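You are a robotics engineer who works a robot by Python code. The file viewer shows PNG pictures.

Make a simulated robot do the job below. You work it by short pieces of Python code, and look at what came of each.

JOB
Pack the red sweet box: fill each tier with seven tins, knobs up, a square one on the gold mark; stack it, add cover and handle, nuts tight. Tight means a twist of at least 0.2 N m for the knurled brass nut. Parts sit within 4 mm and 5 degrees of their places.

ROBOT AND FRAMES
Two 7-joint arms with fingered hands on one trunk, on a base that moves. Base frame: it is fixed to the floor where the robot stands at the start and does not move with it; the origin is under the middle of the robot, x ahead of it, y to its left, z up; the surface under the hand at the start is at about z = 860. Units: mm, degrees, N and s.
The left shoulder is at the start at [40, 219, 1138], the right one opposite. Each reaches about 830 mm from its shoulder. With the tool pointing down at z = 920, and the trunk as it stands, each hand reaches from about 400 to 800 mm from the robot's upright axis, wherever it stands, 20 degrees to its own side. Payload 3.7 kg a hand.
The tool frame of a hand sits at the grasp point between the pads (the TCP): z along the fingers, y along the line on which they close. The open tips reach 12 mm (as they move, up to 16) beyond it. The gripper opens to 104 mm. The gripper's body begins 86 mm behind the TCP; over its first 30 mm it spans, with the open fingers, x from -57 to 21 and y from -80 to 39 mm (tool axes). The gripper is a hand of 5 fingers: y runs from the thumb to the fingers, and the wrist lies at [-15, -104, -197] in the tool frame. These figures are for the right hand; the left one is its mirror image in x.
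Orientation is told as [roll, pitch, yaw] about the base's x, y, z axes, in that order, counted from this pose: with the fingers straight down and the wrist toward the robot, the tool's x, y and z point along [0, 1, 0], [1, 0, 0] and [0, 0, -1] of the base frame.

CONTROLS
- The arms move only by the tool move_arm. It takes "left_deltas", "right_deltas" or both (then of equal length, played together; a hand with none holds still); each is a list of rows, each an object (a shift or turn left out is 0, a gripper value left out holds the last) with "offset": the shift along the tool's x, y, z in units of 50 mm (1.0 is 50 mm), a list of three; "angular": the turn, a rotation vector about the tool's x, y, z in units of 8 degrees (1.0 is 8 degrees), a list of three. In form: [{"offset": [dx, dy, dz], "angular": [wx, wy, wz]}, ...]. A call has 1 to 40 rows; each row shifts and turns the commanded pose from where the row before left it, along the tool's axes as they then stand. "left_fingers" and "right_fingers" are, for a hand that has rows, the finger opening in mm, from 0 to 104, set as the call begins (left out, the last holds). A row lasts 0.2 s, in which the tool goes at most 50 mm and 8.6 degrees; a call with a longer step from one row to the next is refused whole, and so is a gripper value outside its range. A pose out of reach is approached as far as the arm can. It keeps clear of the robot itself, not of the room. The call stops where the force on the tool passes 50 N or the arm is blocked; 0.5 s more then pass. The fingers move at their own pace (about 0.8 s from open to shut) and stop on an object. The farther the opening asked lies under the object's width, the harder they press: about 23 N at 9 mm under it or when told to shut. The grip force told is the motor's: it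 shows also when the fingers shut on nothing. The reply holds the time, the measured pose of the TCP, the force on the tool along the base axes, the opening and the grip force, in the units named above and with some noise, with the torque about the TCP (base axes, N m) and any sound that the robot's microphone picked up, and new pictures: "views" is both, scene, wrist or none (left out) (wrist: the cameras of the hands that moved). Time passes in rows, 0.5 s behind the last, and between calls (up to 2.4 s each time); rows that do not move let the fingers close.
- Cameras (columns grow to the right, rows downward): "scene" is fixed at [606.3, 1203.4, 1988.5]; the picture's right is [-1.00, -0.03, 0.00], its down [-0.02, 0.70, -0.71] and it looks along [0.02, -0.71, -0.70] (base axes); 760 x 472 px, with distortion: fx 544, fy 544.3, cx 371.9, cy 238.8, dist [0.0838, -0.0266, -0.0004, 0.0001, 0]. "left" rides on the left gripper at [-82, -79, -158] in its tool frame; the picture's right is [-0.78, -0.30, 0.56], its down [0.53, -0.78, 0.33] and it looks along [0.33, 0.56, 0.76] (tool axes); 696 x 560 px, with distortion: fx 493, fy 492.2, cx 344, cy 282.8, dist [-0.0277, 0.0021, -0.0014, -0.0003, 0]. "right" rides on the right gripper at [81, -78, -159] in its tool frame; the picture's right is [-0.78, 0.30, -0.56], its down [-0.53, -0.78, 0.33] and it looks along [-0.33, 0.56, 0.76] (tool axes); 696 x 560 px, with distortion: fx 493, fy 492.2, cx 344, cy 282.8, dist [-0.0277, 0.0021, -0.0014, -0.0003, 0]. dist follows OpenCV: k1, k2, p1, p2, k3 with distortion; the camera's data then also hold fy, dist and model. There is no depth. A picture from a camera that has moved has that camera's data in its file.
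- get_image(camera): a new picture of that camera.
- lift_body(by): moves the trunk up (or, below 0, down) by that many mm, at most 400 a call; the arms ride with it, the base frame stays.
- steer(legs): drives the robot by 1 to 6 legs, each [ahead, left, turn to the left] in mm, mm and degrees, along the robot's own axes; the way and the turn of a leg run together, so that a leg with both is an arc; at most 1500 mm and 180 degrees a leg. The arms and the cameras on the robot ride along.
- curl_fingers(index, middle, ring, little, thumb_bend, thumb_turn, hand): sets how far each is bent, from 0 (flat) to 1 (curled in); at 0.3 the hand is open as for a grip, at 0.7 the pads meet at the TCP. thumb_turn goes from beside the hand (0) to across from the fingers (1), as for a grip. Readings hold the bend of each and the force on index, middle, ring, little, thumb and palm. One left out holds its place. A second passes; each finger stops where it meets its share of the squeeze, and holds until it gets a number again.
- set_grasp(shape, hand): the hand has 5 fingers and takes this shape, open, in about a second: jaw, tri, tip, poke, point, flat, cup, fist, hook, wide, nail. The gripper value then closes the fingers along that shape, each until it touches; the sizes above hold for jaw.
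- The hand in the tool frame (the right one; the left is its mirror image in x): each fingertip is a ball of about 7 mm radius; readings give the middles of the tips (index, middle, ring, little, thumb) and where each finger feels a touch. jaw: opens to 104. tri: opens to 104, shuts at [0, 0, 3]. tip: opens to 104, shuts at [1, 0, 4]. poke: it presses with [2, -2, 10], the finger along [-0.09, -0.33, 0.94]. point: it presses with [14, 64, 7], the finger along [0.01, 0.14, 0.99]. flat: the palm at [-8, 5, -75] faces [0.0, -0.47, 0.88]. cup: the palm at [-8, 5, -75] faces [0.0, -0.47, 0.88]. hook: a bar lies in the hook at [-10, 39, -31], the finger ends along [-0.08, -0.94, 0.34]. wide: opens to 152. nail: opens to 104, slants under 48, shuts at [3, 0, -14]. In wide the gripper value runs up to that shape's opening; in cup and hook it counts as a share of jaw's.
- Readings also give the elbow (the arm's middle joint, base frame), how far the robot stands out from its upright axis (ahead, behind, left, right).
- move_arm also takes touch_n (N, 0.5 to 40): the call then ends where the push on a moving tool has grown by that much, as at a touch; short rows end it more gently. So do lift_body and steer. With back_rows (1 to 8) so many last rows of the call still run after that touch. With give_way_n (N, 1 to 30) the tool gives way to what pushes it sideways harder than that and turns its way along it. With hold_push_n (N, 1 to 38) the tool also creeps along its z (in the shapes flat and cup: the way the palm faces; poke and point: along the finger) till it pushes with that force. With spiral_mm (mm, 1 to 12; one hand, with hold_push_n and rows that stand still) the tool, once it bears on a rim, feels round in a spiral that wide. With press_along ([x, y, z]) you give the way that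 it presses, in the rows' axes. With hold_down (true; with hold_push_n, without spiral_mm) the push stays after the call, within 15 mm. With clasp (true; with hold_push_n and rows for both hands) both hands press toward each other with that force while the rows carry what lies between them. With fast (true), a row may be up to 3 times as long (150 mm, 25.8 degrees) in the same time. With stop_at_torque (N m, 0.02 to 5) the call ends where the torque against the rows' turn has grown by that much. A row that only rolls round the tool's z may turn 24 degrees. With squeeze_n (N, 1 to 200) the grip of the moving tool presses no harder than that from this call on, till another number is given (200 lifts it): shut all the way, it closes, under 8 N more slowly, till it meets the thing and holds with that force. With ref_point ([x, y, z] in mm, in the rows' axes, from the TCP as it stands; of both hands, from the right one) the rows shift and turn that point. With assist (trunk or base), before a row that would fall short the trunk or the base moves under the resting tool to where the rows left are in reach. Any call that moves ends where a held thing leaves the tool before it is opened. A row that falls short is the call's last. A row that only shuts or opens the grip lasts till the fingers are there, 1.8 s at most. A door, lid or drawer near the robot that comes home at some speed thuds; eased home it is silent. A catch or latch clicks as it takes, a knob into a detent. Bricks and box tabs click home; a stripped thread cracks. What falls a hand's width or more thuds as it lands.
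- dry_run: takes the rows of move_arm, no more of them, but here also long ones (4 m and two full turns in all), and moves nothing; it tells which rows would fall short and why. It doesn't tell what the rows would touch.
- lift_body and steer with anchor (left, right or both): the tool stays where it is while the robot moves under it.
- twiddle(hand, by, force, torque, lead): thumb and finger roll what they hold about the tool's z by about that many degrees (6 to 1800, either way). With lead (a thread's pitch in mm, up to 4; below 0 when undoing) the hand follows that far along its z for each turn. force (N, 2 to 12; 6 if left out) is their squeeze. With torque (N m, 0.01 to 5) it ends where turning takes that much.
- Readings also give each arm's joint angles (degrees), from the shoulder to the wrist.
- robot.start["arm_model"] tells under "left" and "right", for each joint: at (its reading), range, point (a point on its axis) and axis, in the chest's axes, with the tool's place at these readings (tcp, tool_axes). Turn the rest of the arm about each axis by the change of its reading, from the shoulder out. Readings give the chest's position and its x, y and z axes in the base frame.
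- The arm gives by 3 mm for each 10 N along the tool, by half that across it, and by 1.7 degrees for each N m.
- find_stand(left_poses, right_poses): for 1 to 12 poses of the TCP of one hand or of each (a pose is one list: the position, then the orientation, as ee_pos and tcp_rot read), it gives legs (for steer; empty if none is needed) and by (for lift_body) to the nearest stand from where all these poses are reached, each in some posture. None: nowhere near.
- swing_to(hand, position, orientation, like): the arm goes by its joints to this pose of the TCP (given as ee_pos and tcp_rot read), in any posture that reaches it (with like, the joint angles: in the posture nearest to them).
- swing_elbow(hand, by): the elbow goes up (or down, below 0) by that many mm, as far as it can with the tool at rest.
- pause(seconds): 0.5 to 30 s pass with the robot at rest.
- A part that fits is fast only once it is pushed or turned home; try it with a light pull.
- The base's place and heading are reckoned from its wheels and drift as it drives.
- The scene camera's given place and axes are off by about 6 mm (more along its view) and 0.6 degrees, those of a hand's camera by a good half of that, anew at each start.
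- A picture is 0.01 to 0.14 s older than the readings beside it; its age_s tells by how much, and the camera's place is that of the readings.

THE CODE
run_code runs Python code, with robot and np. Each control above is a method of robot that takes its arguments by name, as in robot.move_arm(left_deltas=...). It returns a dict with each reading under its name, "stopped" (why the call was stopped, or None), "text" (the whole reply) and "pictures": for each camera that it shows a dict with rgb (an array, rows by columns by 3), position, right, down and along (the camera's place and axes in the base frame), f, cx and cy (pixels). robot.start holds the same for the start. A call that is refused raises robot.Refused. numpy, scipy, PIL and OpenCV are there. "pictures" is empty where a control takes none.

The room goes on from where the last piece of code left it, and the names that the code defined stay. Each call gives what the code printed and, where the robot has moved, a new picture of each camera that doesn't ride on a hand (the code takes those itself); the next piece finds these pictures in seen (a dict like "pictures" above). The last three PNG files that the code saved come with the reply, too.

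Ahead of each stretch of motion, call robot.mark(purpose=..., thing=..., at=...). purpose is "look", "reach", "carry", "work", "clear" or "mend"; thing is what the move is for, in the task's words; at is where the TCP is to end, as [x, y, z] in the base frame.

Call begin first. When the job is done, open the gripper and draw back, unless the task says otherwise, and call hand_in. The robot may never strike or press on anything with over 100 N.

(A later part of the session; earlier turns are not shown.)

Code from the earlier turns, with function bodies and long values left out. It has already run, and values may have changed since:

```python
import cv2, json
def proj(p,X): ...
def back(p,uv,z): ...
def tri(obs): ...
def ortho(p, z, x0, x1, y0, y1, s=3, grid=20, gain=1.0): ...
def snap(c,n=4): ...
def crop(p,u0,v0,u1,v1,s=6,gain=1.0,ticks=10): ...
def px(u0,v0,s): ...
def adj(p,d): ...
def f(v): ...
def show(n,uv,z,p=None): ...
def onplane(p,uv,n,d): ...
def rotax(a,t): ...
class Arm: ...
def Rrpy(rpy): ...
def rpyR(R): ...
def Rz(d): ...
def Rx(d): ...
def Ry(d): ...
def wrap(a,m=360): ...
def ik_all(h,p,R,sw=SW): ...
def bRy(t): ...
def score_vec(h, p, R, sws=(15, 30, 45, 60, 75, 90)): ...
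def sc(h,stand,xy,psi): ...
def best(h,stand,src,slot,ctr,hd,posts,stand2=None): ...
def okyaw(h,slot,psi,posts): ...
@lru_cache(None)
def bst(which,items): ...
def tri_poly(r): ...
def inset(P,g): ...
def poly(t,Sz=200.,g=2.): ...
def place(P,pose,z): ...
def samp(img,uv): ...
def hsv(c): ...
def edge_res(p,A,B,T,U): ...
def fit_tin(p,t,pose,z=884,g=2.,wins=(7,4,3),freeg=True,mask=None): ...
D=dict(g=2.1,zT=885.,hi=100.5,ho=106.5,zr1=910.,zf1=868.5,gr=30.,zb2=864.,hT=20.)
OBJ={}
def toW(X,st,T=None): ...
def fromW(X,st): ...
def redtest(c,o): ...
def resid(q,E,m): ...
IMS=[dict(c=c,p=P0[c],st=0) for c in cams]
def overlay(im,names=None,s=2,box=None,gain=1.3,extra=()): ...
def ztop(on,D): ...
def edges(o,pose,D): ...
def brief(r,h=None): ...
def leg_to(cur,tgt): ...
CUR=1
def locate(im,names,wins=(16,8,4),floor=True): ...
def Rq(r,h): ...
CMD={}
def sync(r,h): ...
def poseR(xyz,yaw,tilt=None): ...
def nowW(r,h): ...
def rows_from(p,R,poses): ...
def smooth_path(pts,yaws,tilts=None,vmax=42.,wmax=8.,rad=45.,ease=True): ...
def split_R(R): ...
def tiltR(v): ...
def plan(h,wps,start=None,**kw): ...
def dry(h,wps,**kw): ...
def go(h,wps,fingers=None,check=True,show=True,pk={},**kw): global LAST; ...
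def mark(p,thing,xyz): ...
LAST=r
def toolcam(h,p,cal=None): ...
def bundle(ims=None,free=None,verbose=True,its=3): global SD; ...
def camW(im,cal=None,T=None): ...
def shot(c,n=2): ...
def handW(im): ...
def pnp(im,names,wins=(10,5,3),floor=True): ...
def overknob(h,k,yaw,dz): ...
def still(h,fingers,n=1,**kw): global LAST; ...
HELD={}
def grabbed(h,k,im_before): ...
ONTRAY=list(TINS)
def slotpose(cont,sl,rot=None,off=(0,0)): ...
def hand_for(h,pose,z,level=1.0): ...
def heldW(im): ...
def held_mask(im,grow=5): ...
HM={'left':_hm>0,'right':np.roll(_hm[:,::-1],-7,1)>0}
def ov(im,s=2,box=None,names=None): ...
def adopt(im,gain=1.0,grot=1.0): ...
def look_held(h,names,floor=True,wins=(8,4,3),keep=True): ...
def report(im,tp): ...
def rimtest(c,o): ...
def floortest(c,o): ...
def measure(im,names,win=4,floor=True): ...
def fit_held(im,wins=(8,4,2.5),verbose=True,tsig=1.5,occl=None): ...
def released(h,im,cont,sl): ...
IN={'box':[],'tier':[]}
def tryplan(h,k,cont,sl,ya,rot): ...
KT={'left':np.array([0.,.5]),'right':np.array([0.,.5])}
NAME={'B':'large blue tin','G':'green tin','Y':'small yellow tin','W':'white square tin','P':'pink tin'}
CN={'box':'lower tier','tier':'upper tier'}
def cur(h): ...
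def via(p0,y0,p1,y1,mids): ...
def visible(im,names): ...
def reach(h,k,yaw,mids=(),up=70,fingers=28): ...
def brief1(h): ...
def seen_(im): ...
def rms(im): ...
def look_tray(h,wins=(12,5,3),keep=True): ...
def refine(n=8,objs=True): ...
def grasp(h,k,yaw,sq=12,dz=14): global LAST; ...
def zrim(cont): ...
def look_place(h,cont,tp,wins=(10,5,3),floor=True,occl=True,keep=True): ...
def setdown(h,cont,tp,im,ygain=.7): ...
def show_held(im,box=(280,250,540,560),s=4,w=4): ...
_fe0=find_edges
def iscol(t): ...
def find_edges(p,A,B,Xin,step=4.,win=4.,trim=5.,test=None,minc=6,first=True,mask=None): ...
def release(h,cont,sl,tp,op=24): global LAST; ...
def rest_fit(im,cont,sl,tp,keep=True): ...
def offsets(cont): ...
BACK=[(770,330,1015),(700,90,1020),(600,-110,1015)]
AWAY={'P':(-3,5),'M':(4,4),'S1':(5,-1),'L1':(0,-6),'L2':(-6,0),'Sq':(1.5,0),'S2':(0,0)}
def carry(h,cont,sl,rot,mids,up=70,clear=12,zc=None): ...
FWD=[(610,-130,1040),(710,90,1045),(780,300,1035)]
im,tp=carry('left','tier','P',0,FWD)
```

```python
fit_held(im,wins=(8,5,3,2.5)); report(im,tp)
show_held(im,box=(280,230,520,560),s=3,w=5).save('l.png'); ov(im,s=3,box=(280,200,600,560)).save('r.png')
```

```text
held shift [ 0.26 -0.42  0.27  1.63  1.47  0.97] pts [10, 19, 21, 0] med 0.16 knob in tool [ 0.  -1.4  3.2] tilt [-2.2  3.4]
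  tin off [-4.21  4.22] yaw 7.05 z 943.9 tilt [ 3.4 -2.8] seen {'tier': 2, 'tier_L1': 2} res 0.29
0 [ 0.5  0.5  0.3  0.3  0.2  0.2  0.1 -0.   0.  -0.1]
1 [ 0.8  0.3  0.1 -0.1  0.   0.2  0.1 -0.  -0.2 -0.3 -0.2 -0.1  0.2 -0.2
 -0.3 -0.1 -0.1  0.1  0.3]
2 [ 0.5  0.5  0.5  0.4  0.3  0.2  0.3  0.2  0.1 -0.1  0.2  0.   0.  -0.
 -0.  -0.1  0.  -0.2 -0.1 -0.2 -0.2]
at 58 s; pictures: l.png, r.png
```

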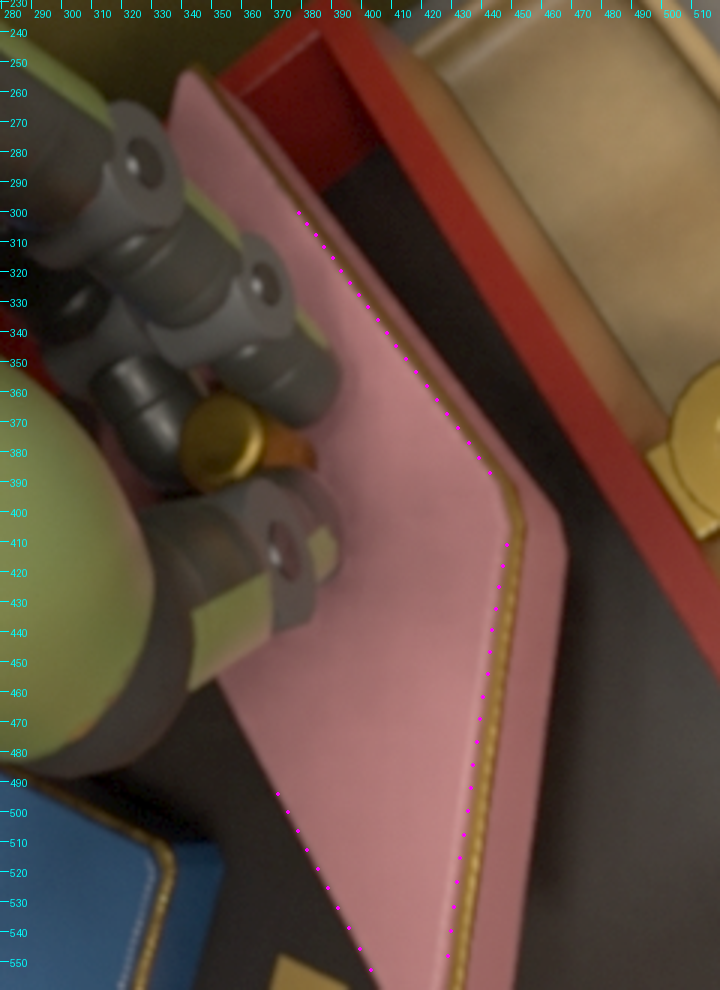

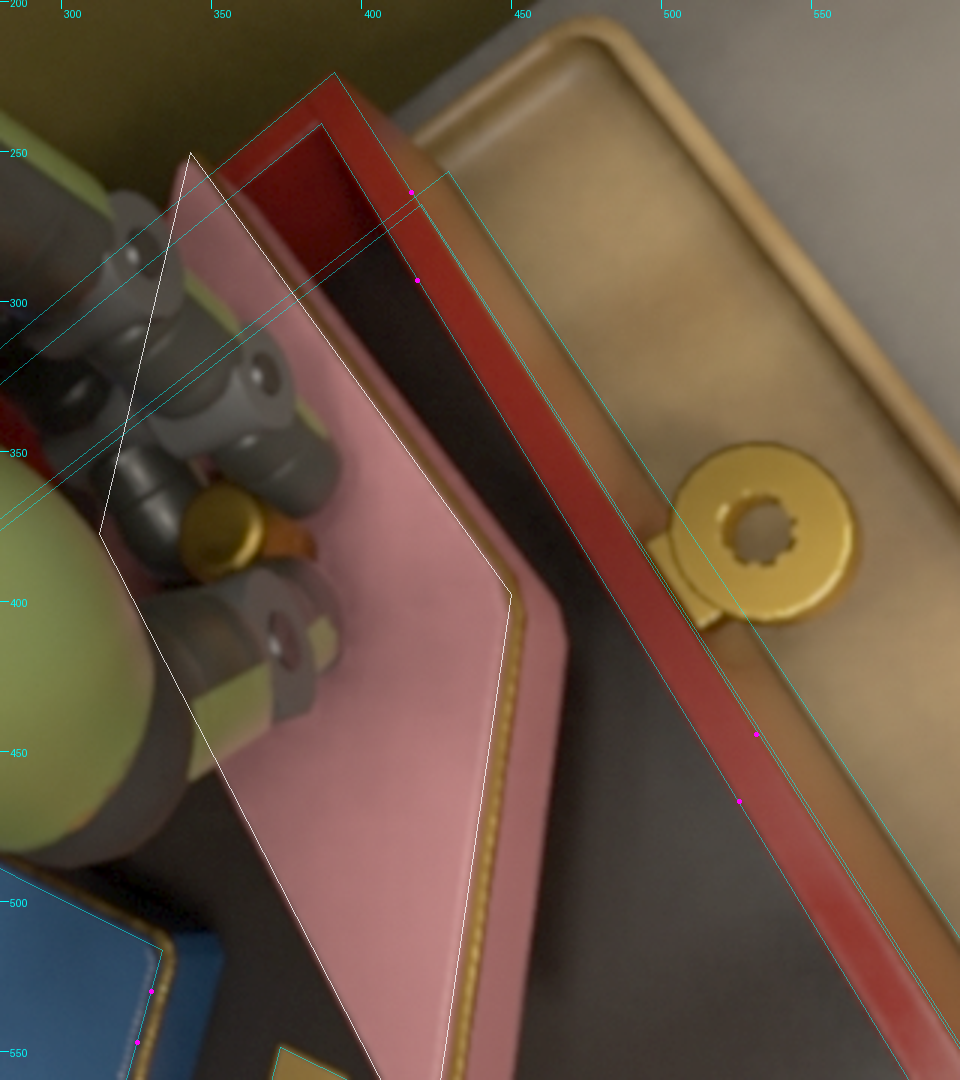

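```python
def iscol(t):
    def f(c,o=None):
        h,s,v=hsv(c)
        return {'B':195<h<245 and s>.2,'G':85<h<165 and s>.2 and v>.12,'Y':38<h<56 and s>.5 and v>.3,'W':s<.3 and v>.35,'P':(h>335 or h<10) and .15<s<.6 and v>.25,'R':(h>340 or h<16) and s>.2,'A':28<h<58 and s>.3 and v>.3}[t]
    f.t=t; return f
_fe1=find_edges
def find_edges(p,A,B,Xin,step=4.,win=4.,trim=5.,test=None,minc=6,first=True,mask=None):
    t_=getattr(test,'t',None)
    if t_ in('P','W','Y') and p['rgb'].shape[0]==560:
        e=(B-A)/np.linalg.norm(B-A); vin=(Xin-A)-e*((Xin-A)@e); vin/=np.linalg.norm(vin); v=p['position']-A; v=v-e*(v@e); fc=-v@vin/np.linalg.norm(v); sh=0.7*max(0,np.tan(np.arcsin(fc)))
        T,U=_fe0(p,A-vin*sh,B-vin*sh,Xin,step,win,trim,test,minc,first,mask)
        if len(T): X=A+T[:,None]*(B-A); U=U+proj(p,X)-proj(p,X-vin*sh)
        return T,U
    return _fe1(p,A,B,Xin,step,win,trim,test,minc,first,mask)
def fit_held(im,wins=(8,4,2.5),verbose=True,tsig=3,occl=None,zsig=.5):
    h=im['c']; H=HELD[h]; q=toolcam(h,im['p']); V0=np.c_[poly(H['t'],200,D['g']),np.zeros(3 if H['t'] in'BGY' else 4)]; n=len(V0); x=np.zeros(6+n); piv=np.array([0,0,10.]); ps=np.r_[1.5,1.5,zsig,tsig,tsig,7,[.5]*n]
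    def pose(x):
        R=H['R']@tiltR(x[3:6]); return H['p']+H['R']@(piv+x[:3])-R@piv,R
    for w in wins:
        p,R=pose(x); V=V0@R.T+p; M=[find_edges(q,V[i],V[(i+1)%n],V.mean(0),step=2,win=w,test=iscol(H['t']),minc=3,mask=occl,trim=5) for i in range(n)]
        def res(x):
            p,R=pose(x); V=V0@R.T+p
            return np.concatenate([edge_res(q,V[i],V[(i+1)%n],*M[i])+x[6+i] for i in range(n) if len(M[i][0])]+[np.zeros(0)])
        for it in range(2):
            r=res(x); J=np.stack([(res(x+np.eye(6+n)[a]*.01)-r)/.01 for a in range(6+n)],1); dx=np.zeros(6+n)
            for k_ in range(15):
                c=max(.3,w*.6**k_); ww=1/.4**2/(1+((r+J@dx)/c)**2)
                Hh=(J*ww[:,None]).T@J+np.diag(1/ps**2); dx=-np.linalg.solve(Hh,J.T@(ww*r)+x/ps**2)
            x=x+dx
    r=res(x); H['p'],H['R']=pose(x); H['V']=V0@H['R'].T+H['p']; im['held']=(H['p'].copy(),H['R'].copy())
    if verbose: print('  held shift',x[:6].round(2),'sd',np.sqrt(np.diag(np.linalg.inv(Hh)))[3:6].round(1),'pts',[len(m[0]) for m in M],'med',np.median(abs(r)).round(2),'knob',(H['p']+H['R']@piv).round(1),'tilt',np.degrees(H['R'][:2,2]).round(1))
fit_held(im,wins=(6,4,2.5)); pnp(im,['tier','tier_L1'],wins=(4,3)); report(im,tp)
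_=show_held(im)
```

```text
held shift [ 0.56 -0.04  0.21  1.21 -0.75  0.27] sd [0.6 0.4 0.1] pts [20, 25, 42, 6] med 0.05 knob [ 0.1 -0.8  3.1] tilt [-3.5  2.9]
  tin off [-3.53  4.46] yaw 7.28 z 944.1 tilt [ 2.7 -4.1] seen {'tier': 2, 'tier_L1': 2} res 0.29
0 [0.2 0.2 0.3 0.3 0.3 0.2 0.3 0.2 0.2 0.2 0.2 0.2 0.2 0.2 0.3 0.2]
1 [ 0.6  0.6  0.   0.  -0.1 -0.1  0.1  0.  -0.1 -0.2 -0.3 -0.1 -0.   0.2
 -0.2 -0.3  0.1  0.   0.3  0.6]
2 [ 0.3  0.2  0.2  0.3  0.2  0.2  0.2  0.2  0.1  0.1  0.3  0.3  0.2  0.2
  0.3  0.2  0.5  0.3  0.3  0.3  0.3  0.4  0.1  0.3  0.3  0.3  0.3  0.2
  0.3  0.1 -0.   0.2  0.2 -0.1]
3 [ 0.2  0.2  0.1 -0.5 -3. ]
at 58 s; pictures: none, as the robot has not moved
```

```python
def outline(t,pose):
    P=poly(t,200,1.8); out=[]
    for i in range(len(P)):
        a,b,c=P[i-1],P[i],P[(i+1)%len(P)]; out+=[b+1.5*(a-b)/np.linalg.norm(a-b),b+1.5*(c-b)/np.linalg.norm(c-b)]
    return place(np.array(out),pose,0)[:,:2]
def sep(P,Q):
    bst_=-99
    for X,Y in((P,Q),(Q,P)):
        e=np.roll(X,-1,0)-X; nn=np.c_[e[:,1],-e[:,0]]/np.linalg.norm(e,axis=1,keepdims=True); bst_=max(bst_,((Y@nn.T).min(0)-(X*nn).sum(1)).max())
    return bst_
def gaps(cont,t,pose):
    P=outline(t,pose); b=OBJ[cont]['pose']; L=(P-b[:2])@Rz(b[2])[:2,:2]; g={'wall':D['hi']-abs(L).max()}
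    for k in IN[cont]:
        s_=sep(P,outline(OBJ[k]['t'],OBJ[k]['pose']))
        if s_<12: g[k.split('_')[1]]=s_
    return {k:round(float(v),1) for k,v in g.items()}
OVS={'B':.55,'G':.3,'P':.22,'W':.1,'Y':.1}
def step(h,cont,sl,tp,im,off,z,first=None,vmax=16,gain=.7):
    adopt(im,gain=gain); p,yaw,t=heldW(im); b=OBJ[cont]['pose']; t2=tp+np.r_[Rz(b[2])[:2,:2]@np.array(off,float),0]; t2[2]=yaw+wrap(tp[2]-yaw)/(1+OVS[HELD[h]['t']])
    t1=t2.copy()
    if first is not None: t1[:2]=tp[:2]+Rz(b[2])[:2,:2]@np.array(first[0],float)
    wps=[hand_for(h,t1,first[1] if first else p[2]-.25*min(8,p[2]-z))]+([hand_for(h,t1,first[2])] if first and len(first)>2 else [])+[hand_for(h,t2,z)]
    go(h,wps,pk=dict(vmax=vmax,wmax=4.5,rad=2),show=False); brief1(h); HELD[h]['low']=z<zrim(cont)+2
    im=look_place(h,cont,tp,wins=(7,3)); p,yaw,t=heldW(im); print('  gaps',gaps(cont,HELD[h]['t'],np.r_[p[:2],yaw])); return im
im=step('left','tier','P',tp,im,(-1,2),ztop('tier',D)+6,first=(AWAY['P'],zrim('tier')+25,zrim('tier')+5))
```

```text
adopt [ 0.1  0.2 -2.1] [ 0.17  0.32 -0.06] vs reading [-0.7  0.1 -0.2] n [-0.5  0.4 -0.1]
 t 59.6  F [-0.2, 0.2, -1.1] op 2.3 ff [7.3, 7.9, 0.0, 0.1, 10.5, 0.0] q [110, 126, -112, 65, 94, -42, -15] el [421, 483, 1156] []
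  held shift [ 0.37  0.29  0.01 -1.43  0.82 -2.08] sd [0.8 0.7 0.4] pts [20, 25, 0, 8] med 0.05 knob [ 0.5 -0.5  3. ] tilt [-2.   3.4]
  tin off [-0.56  2.84] yaw -0.64 z 898.6 tilt [0.8 1.4] seen {'tier': 1, 'tier_L1': 1} res 0.31
  gaps {'wall': 4.3}
at 60 s; pictures: scene
```

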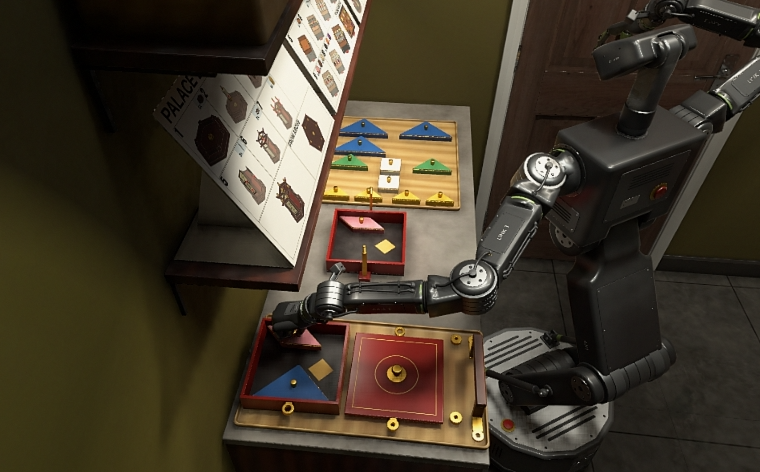

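```python
ov(im,s=2,box=(150,150,696,560)).save('l.png'); print(im['m']['tier'].round(1),im['n'].round(1))
```

```text
[[6.000e+00 2.000e-01 5.802e+02 5.676e+02 1.000e+00]
 [6.000e+00 8.000e-01 3.768e+02 2.829e+02 1.000e+00]] [-0.5  0.8 -0.4  0.  -0.  -0. ]
at 60 s; pictures: l.png
```

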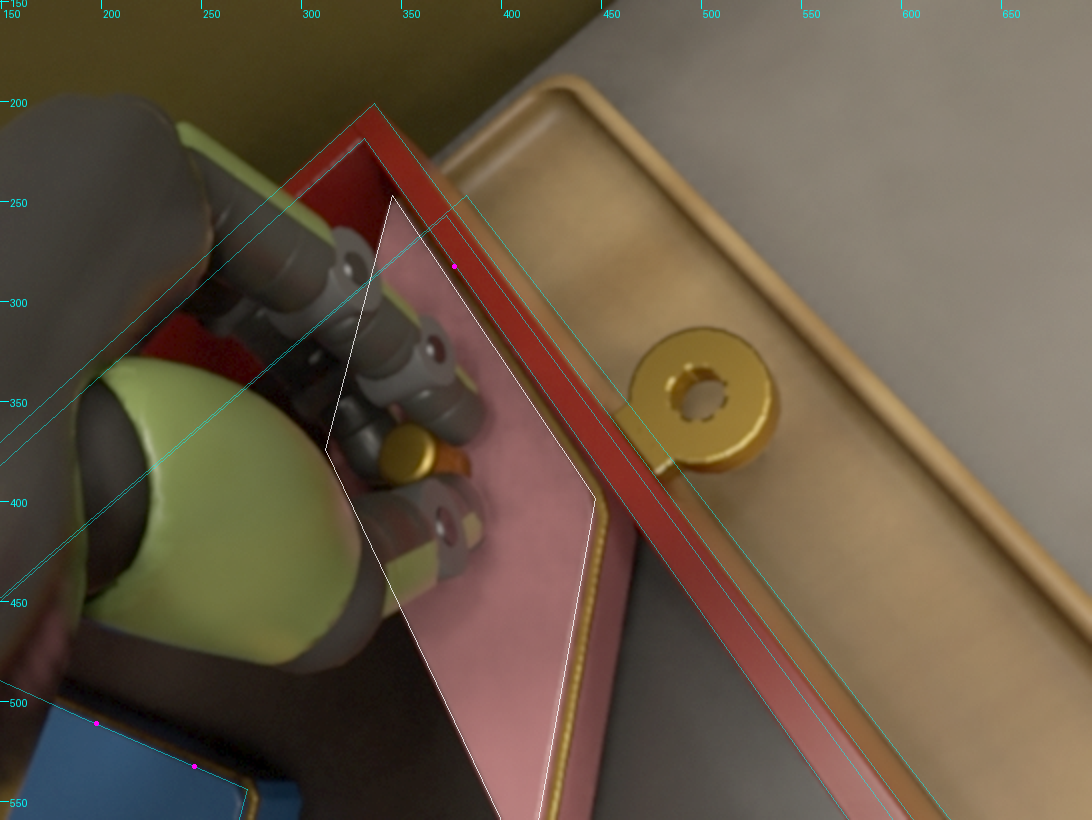

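```python
HMO=dict(HM)
_hm=np.zeros((560,696),np.uint8); cv2.fillPoly(_hm,[np.array([(0,328),(85,260),(175,191),(240,195),(250,208),(318,252),(338,262),(378,310),(396,350),(396,430),(378,447),(338,474),(300,490),(198,472),(158,559),(0,559)],np.int32)],1)
HMC={'left':_hm>0,'right':np.roll(_hm[:,::-1],-7,1)>0}
def rimtest(c,o):
    h,s_,v=hsv(c); return (h>340 or h<14) and s_>.25 and v>.16
def look_place(h,cont,tp,wins=(10,5,3),floor=True,occl=True,keep=True,zsig=.5):
    im=shot(h); om=None
    if occl and HELD[h].get('low'):
        q=camW(im); om=np.zeros((560,696),np.uint8); E=edges(OBJ[cont],OBJ[cont]['pose'],D)
        for i in range(4):
            P_=np.r_[np.linspace(E[i,0],E[i,1],30),np.linspace(E[4+i,1],E[4+i,0],30)]; u=proj(q,P_); u=u[u[:,0]>-5000]
            if len(u)>3: cv2.fillPoly(om,[u.astype(np.int32)],1)
        om=cv2.dilate(om,np.ones((11,11),np.uint8))>0
    low=HELD[h].get('low'); fit_held(im,wins=(16,8,4,2.5) if not low else (8,4,2.5),occl=om,tsig=2 if low else 4,zsig=zsig); hm=held_mask(im)
    im['mask']=(HMC if LAST[h+'_opening']<12 else HMO)[h]|hm
    pnp(im,[cont]+IN[cont]+(visible(im,ONTRAY) if cont=='box' else []),wins=wins,floor=floor)
    if keep: IMS.append(im)
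    report(im,tp); return im
def setdown(h,cont,tp,im,ygain=None):
    adopt(im,gain=1); p,yaw,t=heldW(im); t2=tp.copy(); t2[2]=yaw+wrap(tp[2]-yaw)*(ygain or 1/(1+OVS[HELD[h]['t']])); z=ztop(cont,D)
    go(h,[hand_for(h,t2,min(p[2]-.3,z+2.5),level=.7),hand_for(h,t2,z-3,level=.7)],pk=dict(vmax=3,wmax=3,rad=1,ease=False),touch_n=2.5,show=False); brief1(h)
    im=look_place(h,cont,tp,wins=(6,3),keep=False); adopt(im); p,yaw,t=heldW(im); print('  gaps',gaps(cont,HELD[h]['t'],np.r_[p[:2],yaw])); return im
im=setdown('left','tier',tp,im)
```

```text
adopt [0.2 0.8 0.7] [-0.05 -0.08  0.13] vs reading [-0.7  0.4  0.1] n [-0.5  0.8 -0.4]
 t 61.1 STOP stopped in row 4 (left hand): the force on the tool changed by as much as was asked; the c F [-0.6, 0.7, -0.2] op 2.5 ff [7.9, 9.3, 0.1, 0.1, 10.8, 0.0] q [109, 125, -113, 66, 92, -40, -12] el [423, 482, 1160] []
  held shift [ 0.03  0.05  0.01 -0.46 -0.26 -0.52] sd [0.8 0.7 0.4] pts [19, 24, 0, 5] med 0.05 knob [ 0.5 -0.5  3. ] tilt [-1.6  3.1]
  tin off [0.34 0.51] yaw -0.93 z 892.0 tilt [ 0.8 -0.3] seen {'tier': 3, 'tier_L1': 1} res 0.2
  adopt [-0.4  0.4 -0.5] [0.02 0.13 0.04] vs reading [-0.4  0.4 -0.5] n [ 0.4  1.1 -0.1]
  gaps {'wall': 1.6}
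at 61 s; pictures: scene
```

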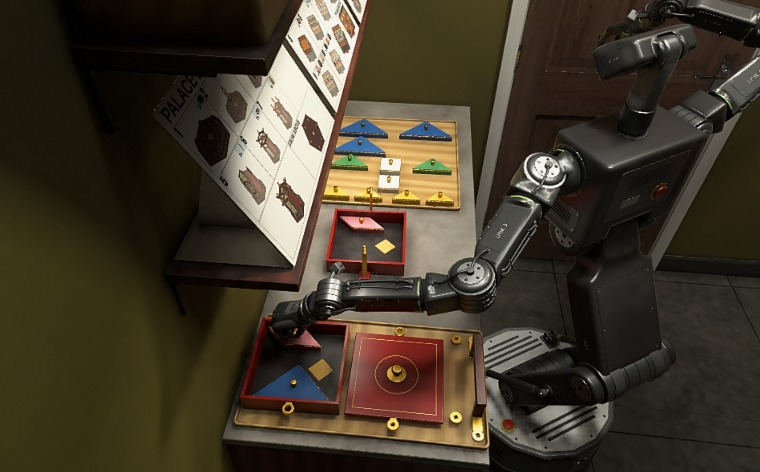

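```python
def release(h,cont,sl,tp,op=20):
    global LAST
    mark('clear',NAME[HELD[h]['t']]+' in the '+CN[cont],toW(CMD[h][0],CUR)+[0,0,60])
    LAST=robot.move_arm(**{h+'_deltas':[{}],h+'_fingers':op}); brief1(h)
    im=look_place(h,cont,tp,wins=(6,3),keep=False,zsig=1.5); adopt(im); released(h,im,cont,sl); rest_fit(im,cont,sl,tp); return im
im=release('left','tier','P',tp)
reach('left','Gn',-4,mids=BACK[1:],up=70)
im=grasp('left','Gn',-4,dz=16.3)
```

```text
t 63.2  F [-0.2, -0.7, 0.2] op 18.4 ff [0.1, 0.0, 0.0, 0.1, 0.1, 0.0] q [109, 125, -114, 67, 91, -40, -11] el [423, 485, 1159] []
  held shift [0.19 1.52 0.7  0.32 0.47 0.23] sd [0.9 0.9 0.5] pts [16, 22, 0, 1] med 0.03 knob [ 2.  -0.5  2.3] tilt [-1.8  3.6]
  tin off [-0.4   0.27] yaw -0.68 z 892.2 tilt [ 1.2 -0.7] seen {'tier': 2, 'tier_L1': 1} res 0.15
  adopt [-0.9 -1.8 -0.5] [0.04 0.04 0.01] vs reading [-0.4 -0.6 -0.4] n [-0.5  1.  -0.6]
  rests tier_P [0.21 2.27] 0.16 edges 3 [-1.  -0.1 -0.3  1.6 -0.4 -0. ]
 t 69.0  F [0.5, -0.7, 0.1] op 27.5 ff [0.1, 0.1, 0.0, 0.1, 0.0, 0.0] q [82, 19, -95, 78, 51, -99, 118] el [474, -7, 1172] []
  seen {'Y1': 3, 'Gf': 3, 'W2': 3, 'Gn': 3, 'Bf1': 2, 'Y4': 1} 0.26
  adopt [ 4.7 -1.4 -1.5] [ 0.05 -0.2   0.37] vs reading [-0.8 -0.7 -0.5] n [-0.7  0.3  1.1]
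  at knob, off [-1.  -0.6  0.7] {'Y1': 3, 'Y2': 1, 'Gf': 3, 'W2': 4, 'Gn': 3, 'Bf1': 2} 0.28
 t 69.8  F [-0.4, -0.4, 0.8] op 27.5 ff [0.0, 0.1, 0.0, 0.0, 0.0, 0.0] q [79, 18, -96, 77, 49, -97, 119] el [476, -10, 1162] []
 t 71.5  F [0.1, -0.1, 0.4] op 6.5 ff [5.5, 7.0, 0.0, 0.0, 9.6, 0.0] q [79, 18, -96, 77, 49, -97, 119] el [476, -10, 1162] []
  held shift [-1.4   1.58  0.07 -0.21  0.65  2.67] sd [0.7 0.6 0.3] pts [18, 29, 7] med 0.04 knob [2.2 0.1 6.9] tilt [0.5 0.8]
at 72 s; pictures: scene
```

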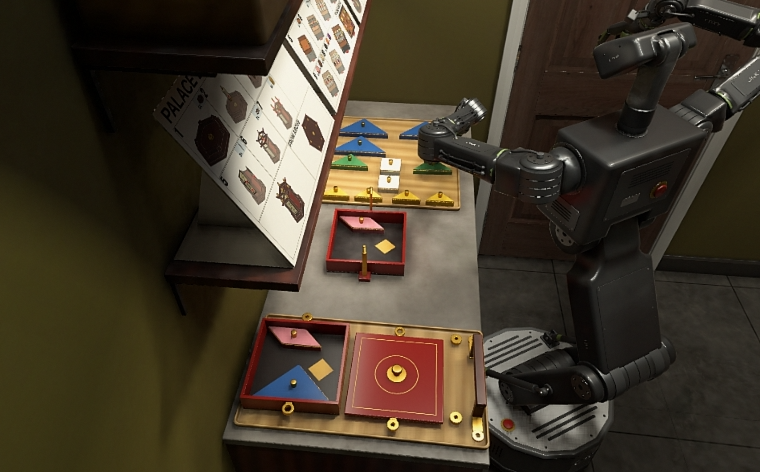

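```python
def wall_mask(q,cont,grow=5):
    om=np.zeros(q['rgb'].shape[:2],np.uint8); E=edges(OBJ[cont],OBJ[cont]['pose'],D)
    for i in range(4):
        for a,b in zip(np.linspace(0,1,21)[:-1],np.linspace(0,1,21)[1:]):
            L=lambda j,t:E[j,0]+t*(E[j,1]-E[j,0]); c=q['position']; m=(E[i,0]+E[i,1])/2; nout=m-np.r_[OBJ[cont]['pose'][:2],m[2]]
            pts=[L(i,a),L(i,b),L(4+i,b),L(4+i,a)]+([L(12+i,a),L(12+i,b)] if (c-m)@nout>0 else []); u=proj(q,np.array(pts))
            if u.min()>-5000: cv2.fillConvexPoly(om,cv2.convexHull(u.astype(np.int32)),1)
    return cv2.dilate(om,np.ones((2*grow+1,2*grow+1),np.uint8))>0
_measure=measure
def measure(im,names,win=4,floor=True):
    m0=im.get('mask'); sc_=im['c']=='scene'
    for k in names:
        o=OBJ[k]
        if o['t']!='box' and o['on'] in IN:
            wm=wall_mask(camW(im),o['on'],1 if sc_ else 5); im['mask']=wm if m0 is None else wm|m0; _measure(im,[k],win,floor)
        elif o['t']=='box' and IN[k]:
            q=camW(im); om=np.zeros(q['rgb'].shape[:2],np.uint8)
            for kk in IN[k]:
                V=edges(OBJ[kk],OBJ[kk]['pose'],D)[:,0]; u=proj(q,np.r_[V,V-[0,0,20]])
                if u.min()>-5000: cv2.fillConvexPoly(om,cv2.convexHull(u.astype(np.int32)),1)
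            om=cv2.dilate(om,np.ones((9,9),np.uint8))>0
            im['mask']=m0; _measure(im,[k],win,floor); a=im['m'].pop(k,np.zeros((0,5)))
            im['mask']=om if m0 is None else om|m0; _measure(im,[k],win,floor); b=im['m'].pop(k,np.zeros((0,5)))
            c=np.r_[a[a[:,0]<8],b[b[:,0]>=8]]
            if len(c): im['m'][k]=c
        else: im['mask']=m0; _measure(im,[k],win,floor)
    im['mask']=m0
iP=[i_ for i_ in IMS if 'tier_P' in i_['m']][-1]; OBJ['tier_P']['pose']=OBJ['tier_P']['p0'].copy(); rest_fit(iP,'tier','P',slotpose('tier','P'),keep=False)
im,tp=carry('left','tier','M',-45,[(610,-140,1040),(700,90,1045),(725,300,1035)]); ov(im,s=1).save('l.png')
```

```text
rests tier_P [-0.14  0.66] -1.32 edges 2 [-0.  0. -0.  0.]
 t 77.4  F [-0.2, 0.3, -0.9] op 5.6 ff [5.9, 8.1, 0.0, 0.1, 9.5, 0.0] q [109, 134, -95, 72, 105, -72, -56] el [380, 502, 1150] []
  held shift [-0.25 -0.26  0.75 -1.24  0.67 -2.14] sd [0.6 0.5 0.2] pts [20, 37, 17] med 0.09 knob [ 1.9 -0.2  6.2] tilt [1.8 1.4]
  tin off [6.33 0.33] yaw -2.31 z 949.1 tilt [ 2.4 -0.1] seen {'tier_L1': 2, 'tier': 4} res 0.16
at 77 s; pictures: scene, l.png
```

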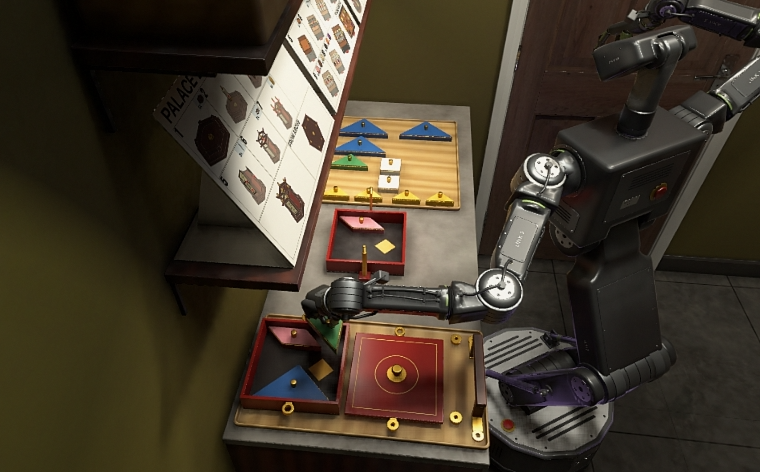

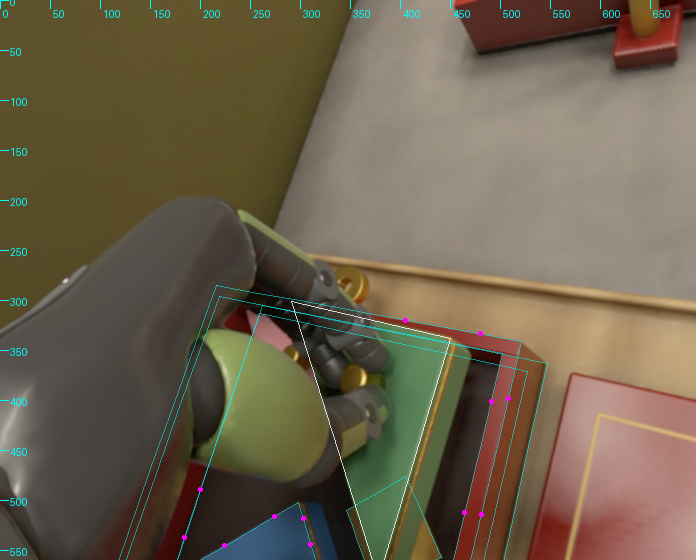

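```python
im=step('left','tier','M',tp,im,(.7,.7),ztop('tier',D)+26,first=(AWAY['M'],zrim('tier')+26,zrim('tier')+12),gain=.8)
```

```text
adopt [ 2.8 -3.7  3.4] [ 0.17  0.15 -0.15] vs reading [-1.  -1.2 -1.7] n [ 0.5 -1.  -0. ]
 t 78.4  F [0.5, 0.7, -0.4] op 5.6 ff [5.2, 8.2, 0.0, 0.1, 9.7, 0.1] q [112, 139, -100, 75, 103, -66, -57] el [364, 505, 1132] []
  held shift [-0.38  0.16  0.2  -0.46  0.23  0.15] sd [0.4 0.4 0.2] pts [20, 40, 17] med 0.07 knob [ 2.1 -0.5  5.9] tilt [2.3 1.6]
  tin off [-2.37  2.42] yaw -0.4 z 916.1 tilt [0.4 0.1] seen {'tier_L1': 2, 'tier': 1} res 0.17
  gaps {'wall': -0.3, 'P': 4.6}
at 78 s; pictures: scene
```

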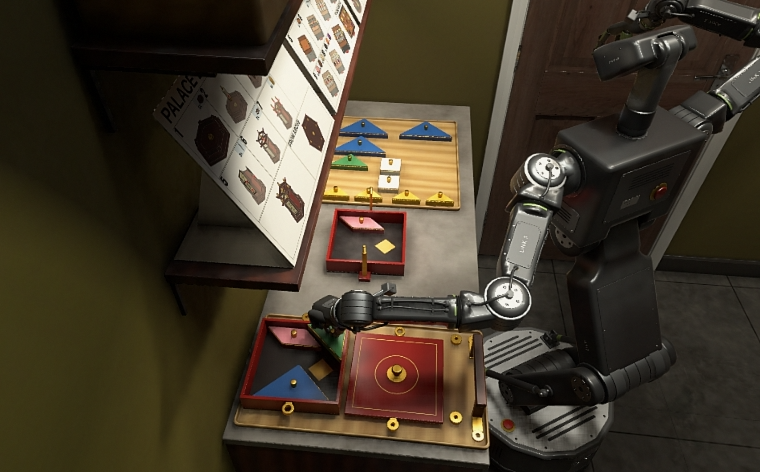

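```python
ov(im,s=2,box=(150,150,696,560)).save('l.png'); print(im['m']['tier'].round(1),im['n'].round(1))
```

```text
[[2.000e+00 1.000e-01 4.446e+02 3.091e+02 1.000e+00]
 [2.000e+00 2.000e-01 3.868e+02 2.987e+02 1.000e+00]] [ 1.  -2.  -0.5 -0.  -0.   0. ]
at 78 s; pictures: l.png
```

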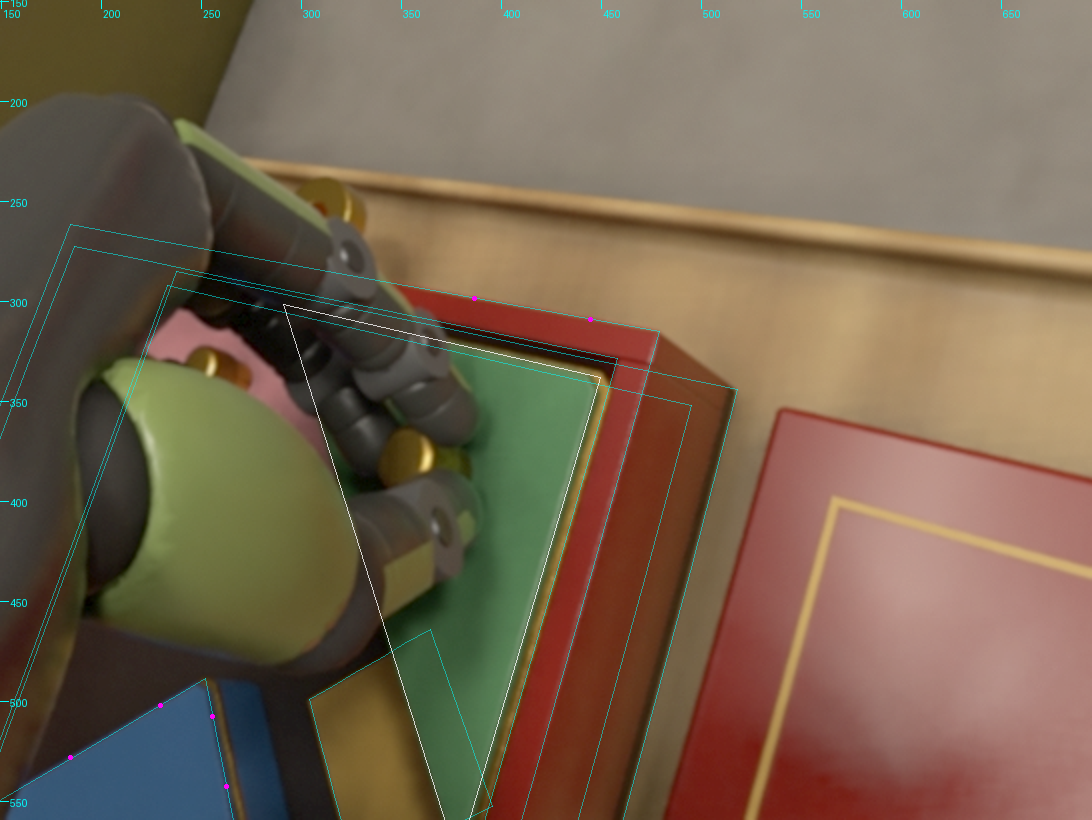

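```python
def look_place(h,cont,tp,wins=(10,5,3),floor=True,occl=True,keep=True,zsig=.5):
    im=shot(h); om=None; low=HELD[h].get('low'); H=HELD[h]
    if low:
        ztp=heldW(dict(im,held=(H['p'],H['R'])))[0][2]; wm=wall_mask(camW(im),cont,5)
        if ztp<zrim(cont)-1: om=wm
    fit_held(im,wins=(16,8,4,2.5) if not low else (8,4,2.5),occl=om,tsig=2 if low else 4,zsig=zsig); hm=held_mask(im)
    if low:
        m=np.zeros((560,696),np.uint8); q=toolcam(h,im['p']); dz=np.clip(ztp-zrim(cont),0,20)
        if ztp>zrim(cont)-1: cv2.fillConvexPoly(m,cv2.convexHull(proj(q,np.r_[H['V'],H['V']-dz*H['R'][:,2]]).astype(np.int32)),1)
        hm=(hm&~wm)|(cv2.dilate(m,np.ones((7,7),np.uint8))>0)
    im['mask']=(HMC if LAST[h+'_opening']<12 else HMO)[h]|hm
    pnp(im,[cont]+IN[cont]+(visible(im,ONTRAY) if cont=='box' else []),wins=wins,floor=floor and not low)
    if keep: IMS.append(im)
    report(im,tp); return im
im=step('left','tier','M',tp,im,(0,0),ztop('tier',D)+4.5,gain=.9,vmax=10)
```

```text
adopt [-2.8  1.4 -1.3] [ 0.01 -0.12 -0.02] vs reading [-1.4 -1.2 -0.8] n [ 1.  -2.  -0.5]
 t 79.5  F [0.3, 0.4, 0.0] op 6.0 ff [4.0, 9.1, 0.0, 0.0, 10.4, 0.0] q [114, 139, -103, 74, 102, -64, -58] el [363, 502, 1121] []
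  held shift [ 0.61  0.44  0.09  0.68 -0.47 -0.62] sd [1.7 0.8 0.5] pts [21, 0, 10] med 0.16 knob [2.5 0.1 5.9] tilt [1.6 1.1]
  tin off [-0.82 -0.8 ] yaw -0.96 z 895.1 tilt [-0.5  0.1] seen {'tier_L1': 2, 'tier': 3} res 0.2
  gaps {'wall': 0.4, 'P': 6.3}
at 80 s; pictures: scene
```

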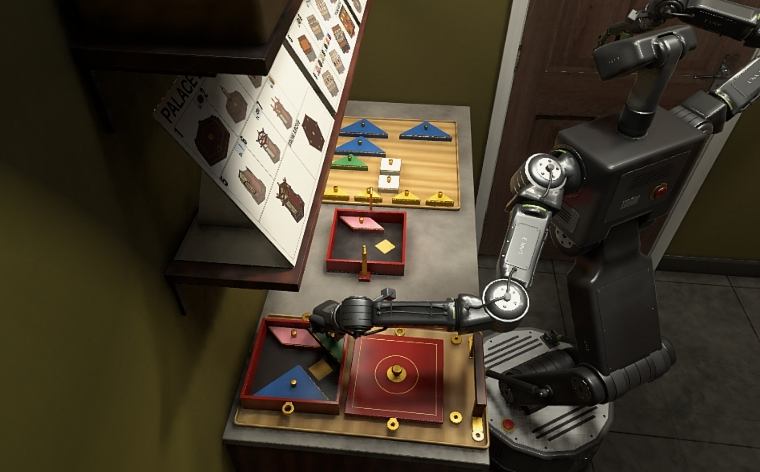

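```python
def finish(h,cont,sl,tp,im,tol=(1.5,1.5),off=(0,0)):
    t2=tp+np.r_[Rz(OBJ[cont]['pose'][2])[:2,:2]@np.array(off,float),0]
    im=setdown(h,cont,t2,im); p,yaw,t=heldW(im)
    if not(LAST['stopped'] and np.linalg.norm(p[:2]-t2[:2])<tol[0] and abs(wrap(yaw-tp[2]))<tol[1] and abs(p[2]-ztop(cont,D))<2.2 and np.linalg.norm(t)<2.5):
        print('NOT RELEASED'); return im,False
    return release(h,cont,sl,tp),True
im,ok=finish('left','tier','M',tp,im,off=(-.3,-.3)); ov(im,s=1).save('l.png')
```

```text
adopt [-1.6 -0.6 -0.7] [-0.23  0.36 -0.25] vs reading [-1.1  0.1  0.3] n [-0.5 -0.5 -1.1]
 t 80.8 STOP stopped in row 3 (left hand): the force on the tool changed by as much as was asked; the c F [-0.7, 0.2, 0.6] op 6.6 ff [6.0, 9.2, 0.0, 0.0, 10.1, 0.0] q [115, 138, -104, 73, 102, -64, -57] el [367, 501, 1120] []
  held shift [-0.1  -0.27 -0.03 -0.27  0.11 -0.58] sd [1.7 0.6 0.4] pts [18, 0, 12] med 0.09 knob [ 2.3 -0.   5.9] tilt [1.9 1.2]
  tin off [ 0.84 -0.21] yaw -0.73 z 891.7 tilt [0.9 0.3] seen {'tier_L1': 2, 'tier': 3} res 0.25
  adopt [-1.1 -1.3 -1.1] [-0.04 -0.08 -0.05] vs reading [-1.1 -1.3 -1.1] n [ 0.5 -1.5 -0.9]
  gaps {'wall': 1.0, 'P': 4.8}
 t 82.1  F [-0.8, 2.9, 1.7] op 22.0 ff [3.3, 0.1, 0.0, 0.1, 0.0, 0.0] q [115, 138, -104, 73, 102, -64, -58] el [367, 501, 1120] []
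  held shift [ 0.66 -0.56  0.2  -0.21 -0.16 -0.07] sd [1.8 0.6 0.4] pts [22, 0, 12] med 0.13 knob [1.7 0.6 5.7] tilt [2.1 1.1]
  tin off [-0.25 -0.23] yaw -0.74 z 892.7 tilt [0.9 0.6] seen {'tier_L1': 2, 'tier': 3} res 0.17
  adopt [-0.8  1.2  0.7] [-0.06 -0.05  0.05] vs reading [-1.6 -1.   0. ] n [ 0.8 -0.9 -0.6]
  rests tier_M [-0.25 -0.52] -0.7 edges 1 [ 0. -0.]
at 82 s; pictures: scene, l.png
```

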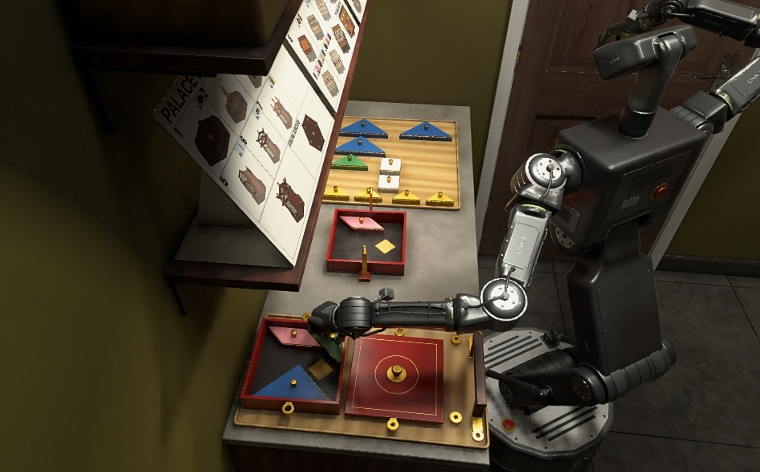

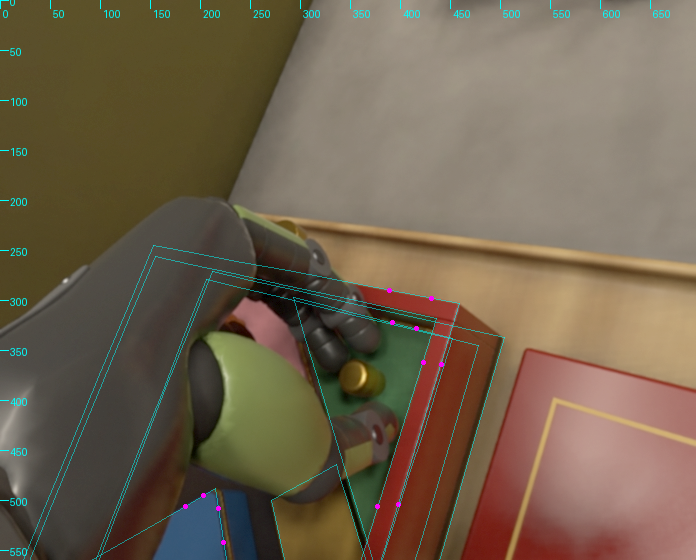

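```python
def reach(h,k,yaw,mids=(),up=70,fingers=None,side=(0,0)):
    p0,y0,t0=cur(h); a=overknob(h,k,yaw,44); mark('reach',NAME[k[0]],overknob(h,k,yaw,15))
    s0=p0+[side[0],side[1],up]; wps=([(s0,y0)] if up else [])+via(s0,y0,a+[0,0,35],yaw,mids)+[(a,yaw)]
    go(h,wps,fingers=fingers,show=False); brief1(h)
def grasp(h,k,yaw,sq=12,dz=15.5):
    global LAST
    im=look_tray(h); bundle(verbose=False,its=1); print('  seen',seen_(im),rms(im)); assert k in im['m'] and rms(im)<.8
    adopt(im,gain=.7); go(h,[(overknob(h,k,yaw,dz+12),yaw),(overknob(h,k,yaw,dz),yaw)],pk=dict(vmax=14,rad=8),show=False,fingers=28)
    im1=look_tray(h,wins=(6,3),keep=False); e=handW(im1)[0]-overknob(h,k,yaw,dz); print('  at knob, off',e.round(1),seen_(im1),rms(im1)); brief1(h)
    if np.linalg.norm(e[:2])>3.5: raise RuntimeError('off')
    if np.linalg.norm(e[:2])>2.2 or e[2]>1.2 or e[2]<-3:
        adopt(im1); go(h,[(overknob(h,k,yaw,dz-.5),yaw)],pk=dict(ease=False),show=False); im1=look_tray(h,wins=(6,3),keep=False); print('  now off',(handW(im1)[0]-overknob(h,k,yaw,dz)).round(1))
    LAST=robot.move_arm(**{h+'_deltas':[{}],h+'_fingers':0},squeeze_n=sq); brief1(h)
    grabbed(h,k,im1); im2=shot(h); fit_held(im2,tsig=1); return im2
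tryplan('left','W1','tier','Sq',-35,45); tryplan('left','Y2','tier','S1',-13,90);tryplan('left','Y2','tier','S1',-6,90);tryplan('left','Y1','tier','S1',-13,90)
reach('left','W1',-35,mids=[(700,250,1020),(660,60,1025)],up=75,side=(0,3))
im=grasp('left','W1',-35)
```

```text
W1 Sq -35 17 every row is in reach
Y2 S1 -13 16 every row is in reach
Y2 S1 -6 16 every row is in reach
Y1 S1 -13 16 every row is in reach
 t 87.1  F [-0.4, -0.3, 0.6] op 21.1 ff [0.0, 0.0, 0.0, 0.0, 0.0, 0.0] q [85, 54, -102, 96, 47, -66, 83] el [572, 158, 1200] []
  seen {'Gf': 3, 'W1': 3, 'W2': 4, 'Bf1': 3, 'Y2': 1} 0.2
  adopt [ 4.5 -2.6 -6.5] [ 0.29  0.06 -0.01] vs reading [-0.7  0.1 -1.4] n [ 0.5 -0.1  0.7]
  at knob, off [ 2.6 -0.4 -0.1] {'Y2': 1, 'Gf': 3, 'W1': 2, 'W2': 4, 'Bf1': 3} 0.2
 t 88.1  F [-1.1, -0.8, -0.3] op 28.2 ff [0.0, 0.0, 0.0, 0.0, 0.0, 0.1] q [82, 54, -101, 96, 45, -65, 85] el [569, 157, 1189] []
  adopt [ 2.6 -0.4 -0.1] [ 0.39  0.05 -0.  ] vs reading [-1.3  0.1  0.3] n [-1.4  0.3  0.1]
  now off [-1.4  0.   0.3]
 t 90.5  F [0.5, 0.4, -0.3] op 6.6 ff [5.3, 6.7, 0.0, 0.0, 10.5, 0.0] q [82, 54, -101, 97, 44, -65, 86] el [568, 157, 1188] []
  held shift [-1.48  2.39 -0.1  -0.4  -0.09 -0.45] sd [0.3 0.4 0.1] pts [12, 29, 29, 4] med 0.1 knob [ 2.  -0.9  5.9] tilt [ 0.2 -0.2]
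at 90 s; pictures: scene
```

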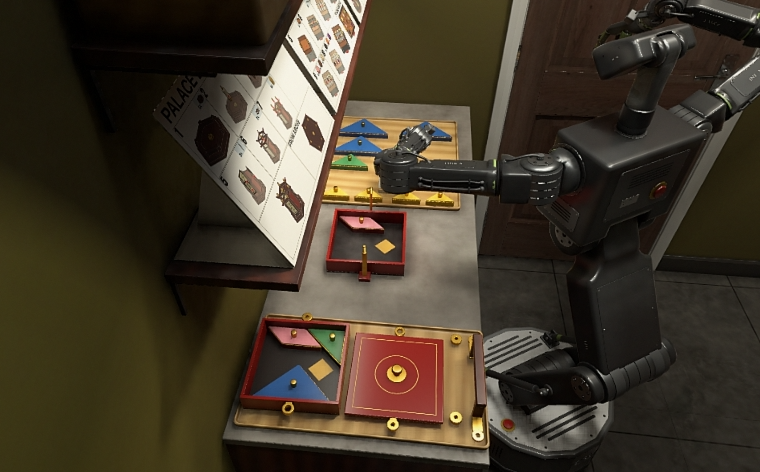

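```python
KT['left']=np.array([1.,-.5])
im,tp=carry('left','tier','Sq',45,[(660,-40,1045),(715,150,1045),(740,330,1030)],up=110); ov(im,s=1).save('l.png')
bundle(verbose=False); offsets('tier'); print(OBJ['tier']['pose'].round(2)); tp=slotpose('tier','Sq',45); report(im,tp); print(gaps('tier','W',tp))
```

```text
t 96.0  F [0.1, 0.2, -1.3] op 5.2 ff [5.9, 7.3, 0.0, 0.1, 9.6, 0.1] q [106, 141, -97, 86, 64, -57, 22] el [348, 514, 1150] []
  held shift [-1.08  0.14 -0.37  1.11 12.58 -2.26] sd [0.3 0.5 0.1] pts [12, 29, 29, 3] med 0.1 knob [ 1.6 -1.9  6.2] tilt [ 5.5 11.2]
  tin off [-3.94 -1.14] yaw -2.0 z 942.7 tilt [9.7 7.2] seen {'tier_P': 4, 'tier_M': 1, 'tier_L1': 1, 'tier': 6} res 0.52
  tier_L1 [-0.1 -0.8] -0.9
  tier_P [-0.   0.6] -1.49
  tier_M [ 0.3 -0.5] -0.34
[795.52 501.13  -3.03]
  tin off [-3.63 -1.01] yaw -2.04 z 942.5 tilt [9.7 7.2] seen {'tier_P': 4, 'tier_M': 1, 'tier_L1': 1, 'tier': 6} res 0.31
{'wall': 4.0, 'L1': 2.4, 'P': 5.9, 'M': 3.3}
at 96 s; pictures: scene, l.png
```

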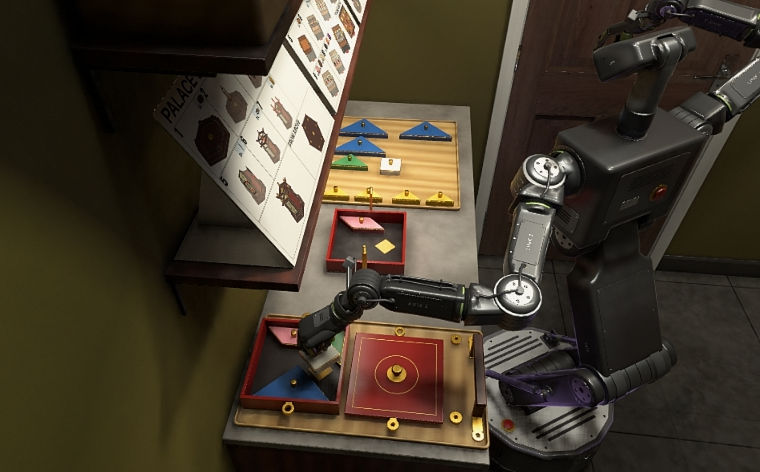

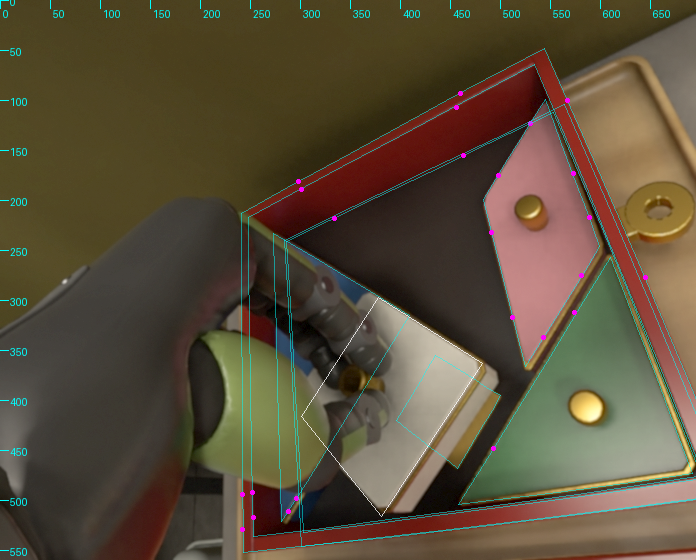

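```python
print(LAST['left_fingertips'],LAST.get('left_touch')); show_held(im,box=(280,270,520,540),s=4,w=6).save('l.png')
```

```text
[[-8.6, 4.7, 3.9], [9.2, 8.5, 3.0], [25.2, -5.3, -66.1], [36.5, -4.5, -70.8], [0.8, -12.4, 1.7]] [[-4.7, 3.1, 3.3], [5.4, 4.8, 4.1], None, None, [0.7, -6.9, 3.7]]
0 [ 1.2  0.9  0.5 -0.  -0.4 -1.  -1.4 -1.8 -2.3 -2.8]
1 [-0.9 -0.4 -0.3 -0.2 -0.1 -0.1 -0.1  0.1  0.   0.2  0.3  0.1  0.1  0.2
  0.1  0.3 -0.   0.4 -0.3 -0.3 -0.4 -0.1 -0.2]
2 [0.1 0.1 0.1 0.1 0.  0.  0.1 0.1 0.1 0.1 0.1 0.1 0.1 0.1 0.1 0.1 0.1 0.
 0.1 0.  0.  0.1 0.1]
3 [-4.9 -0.4]
at 96 s; pictures: l.png
```

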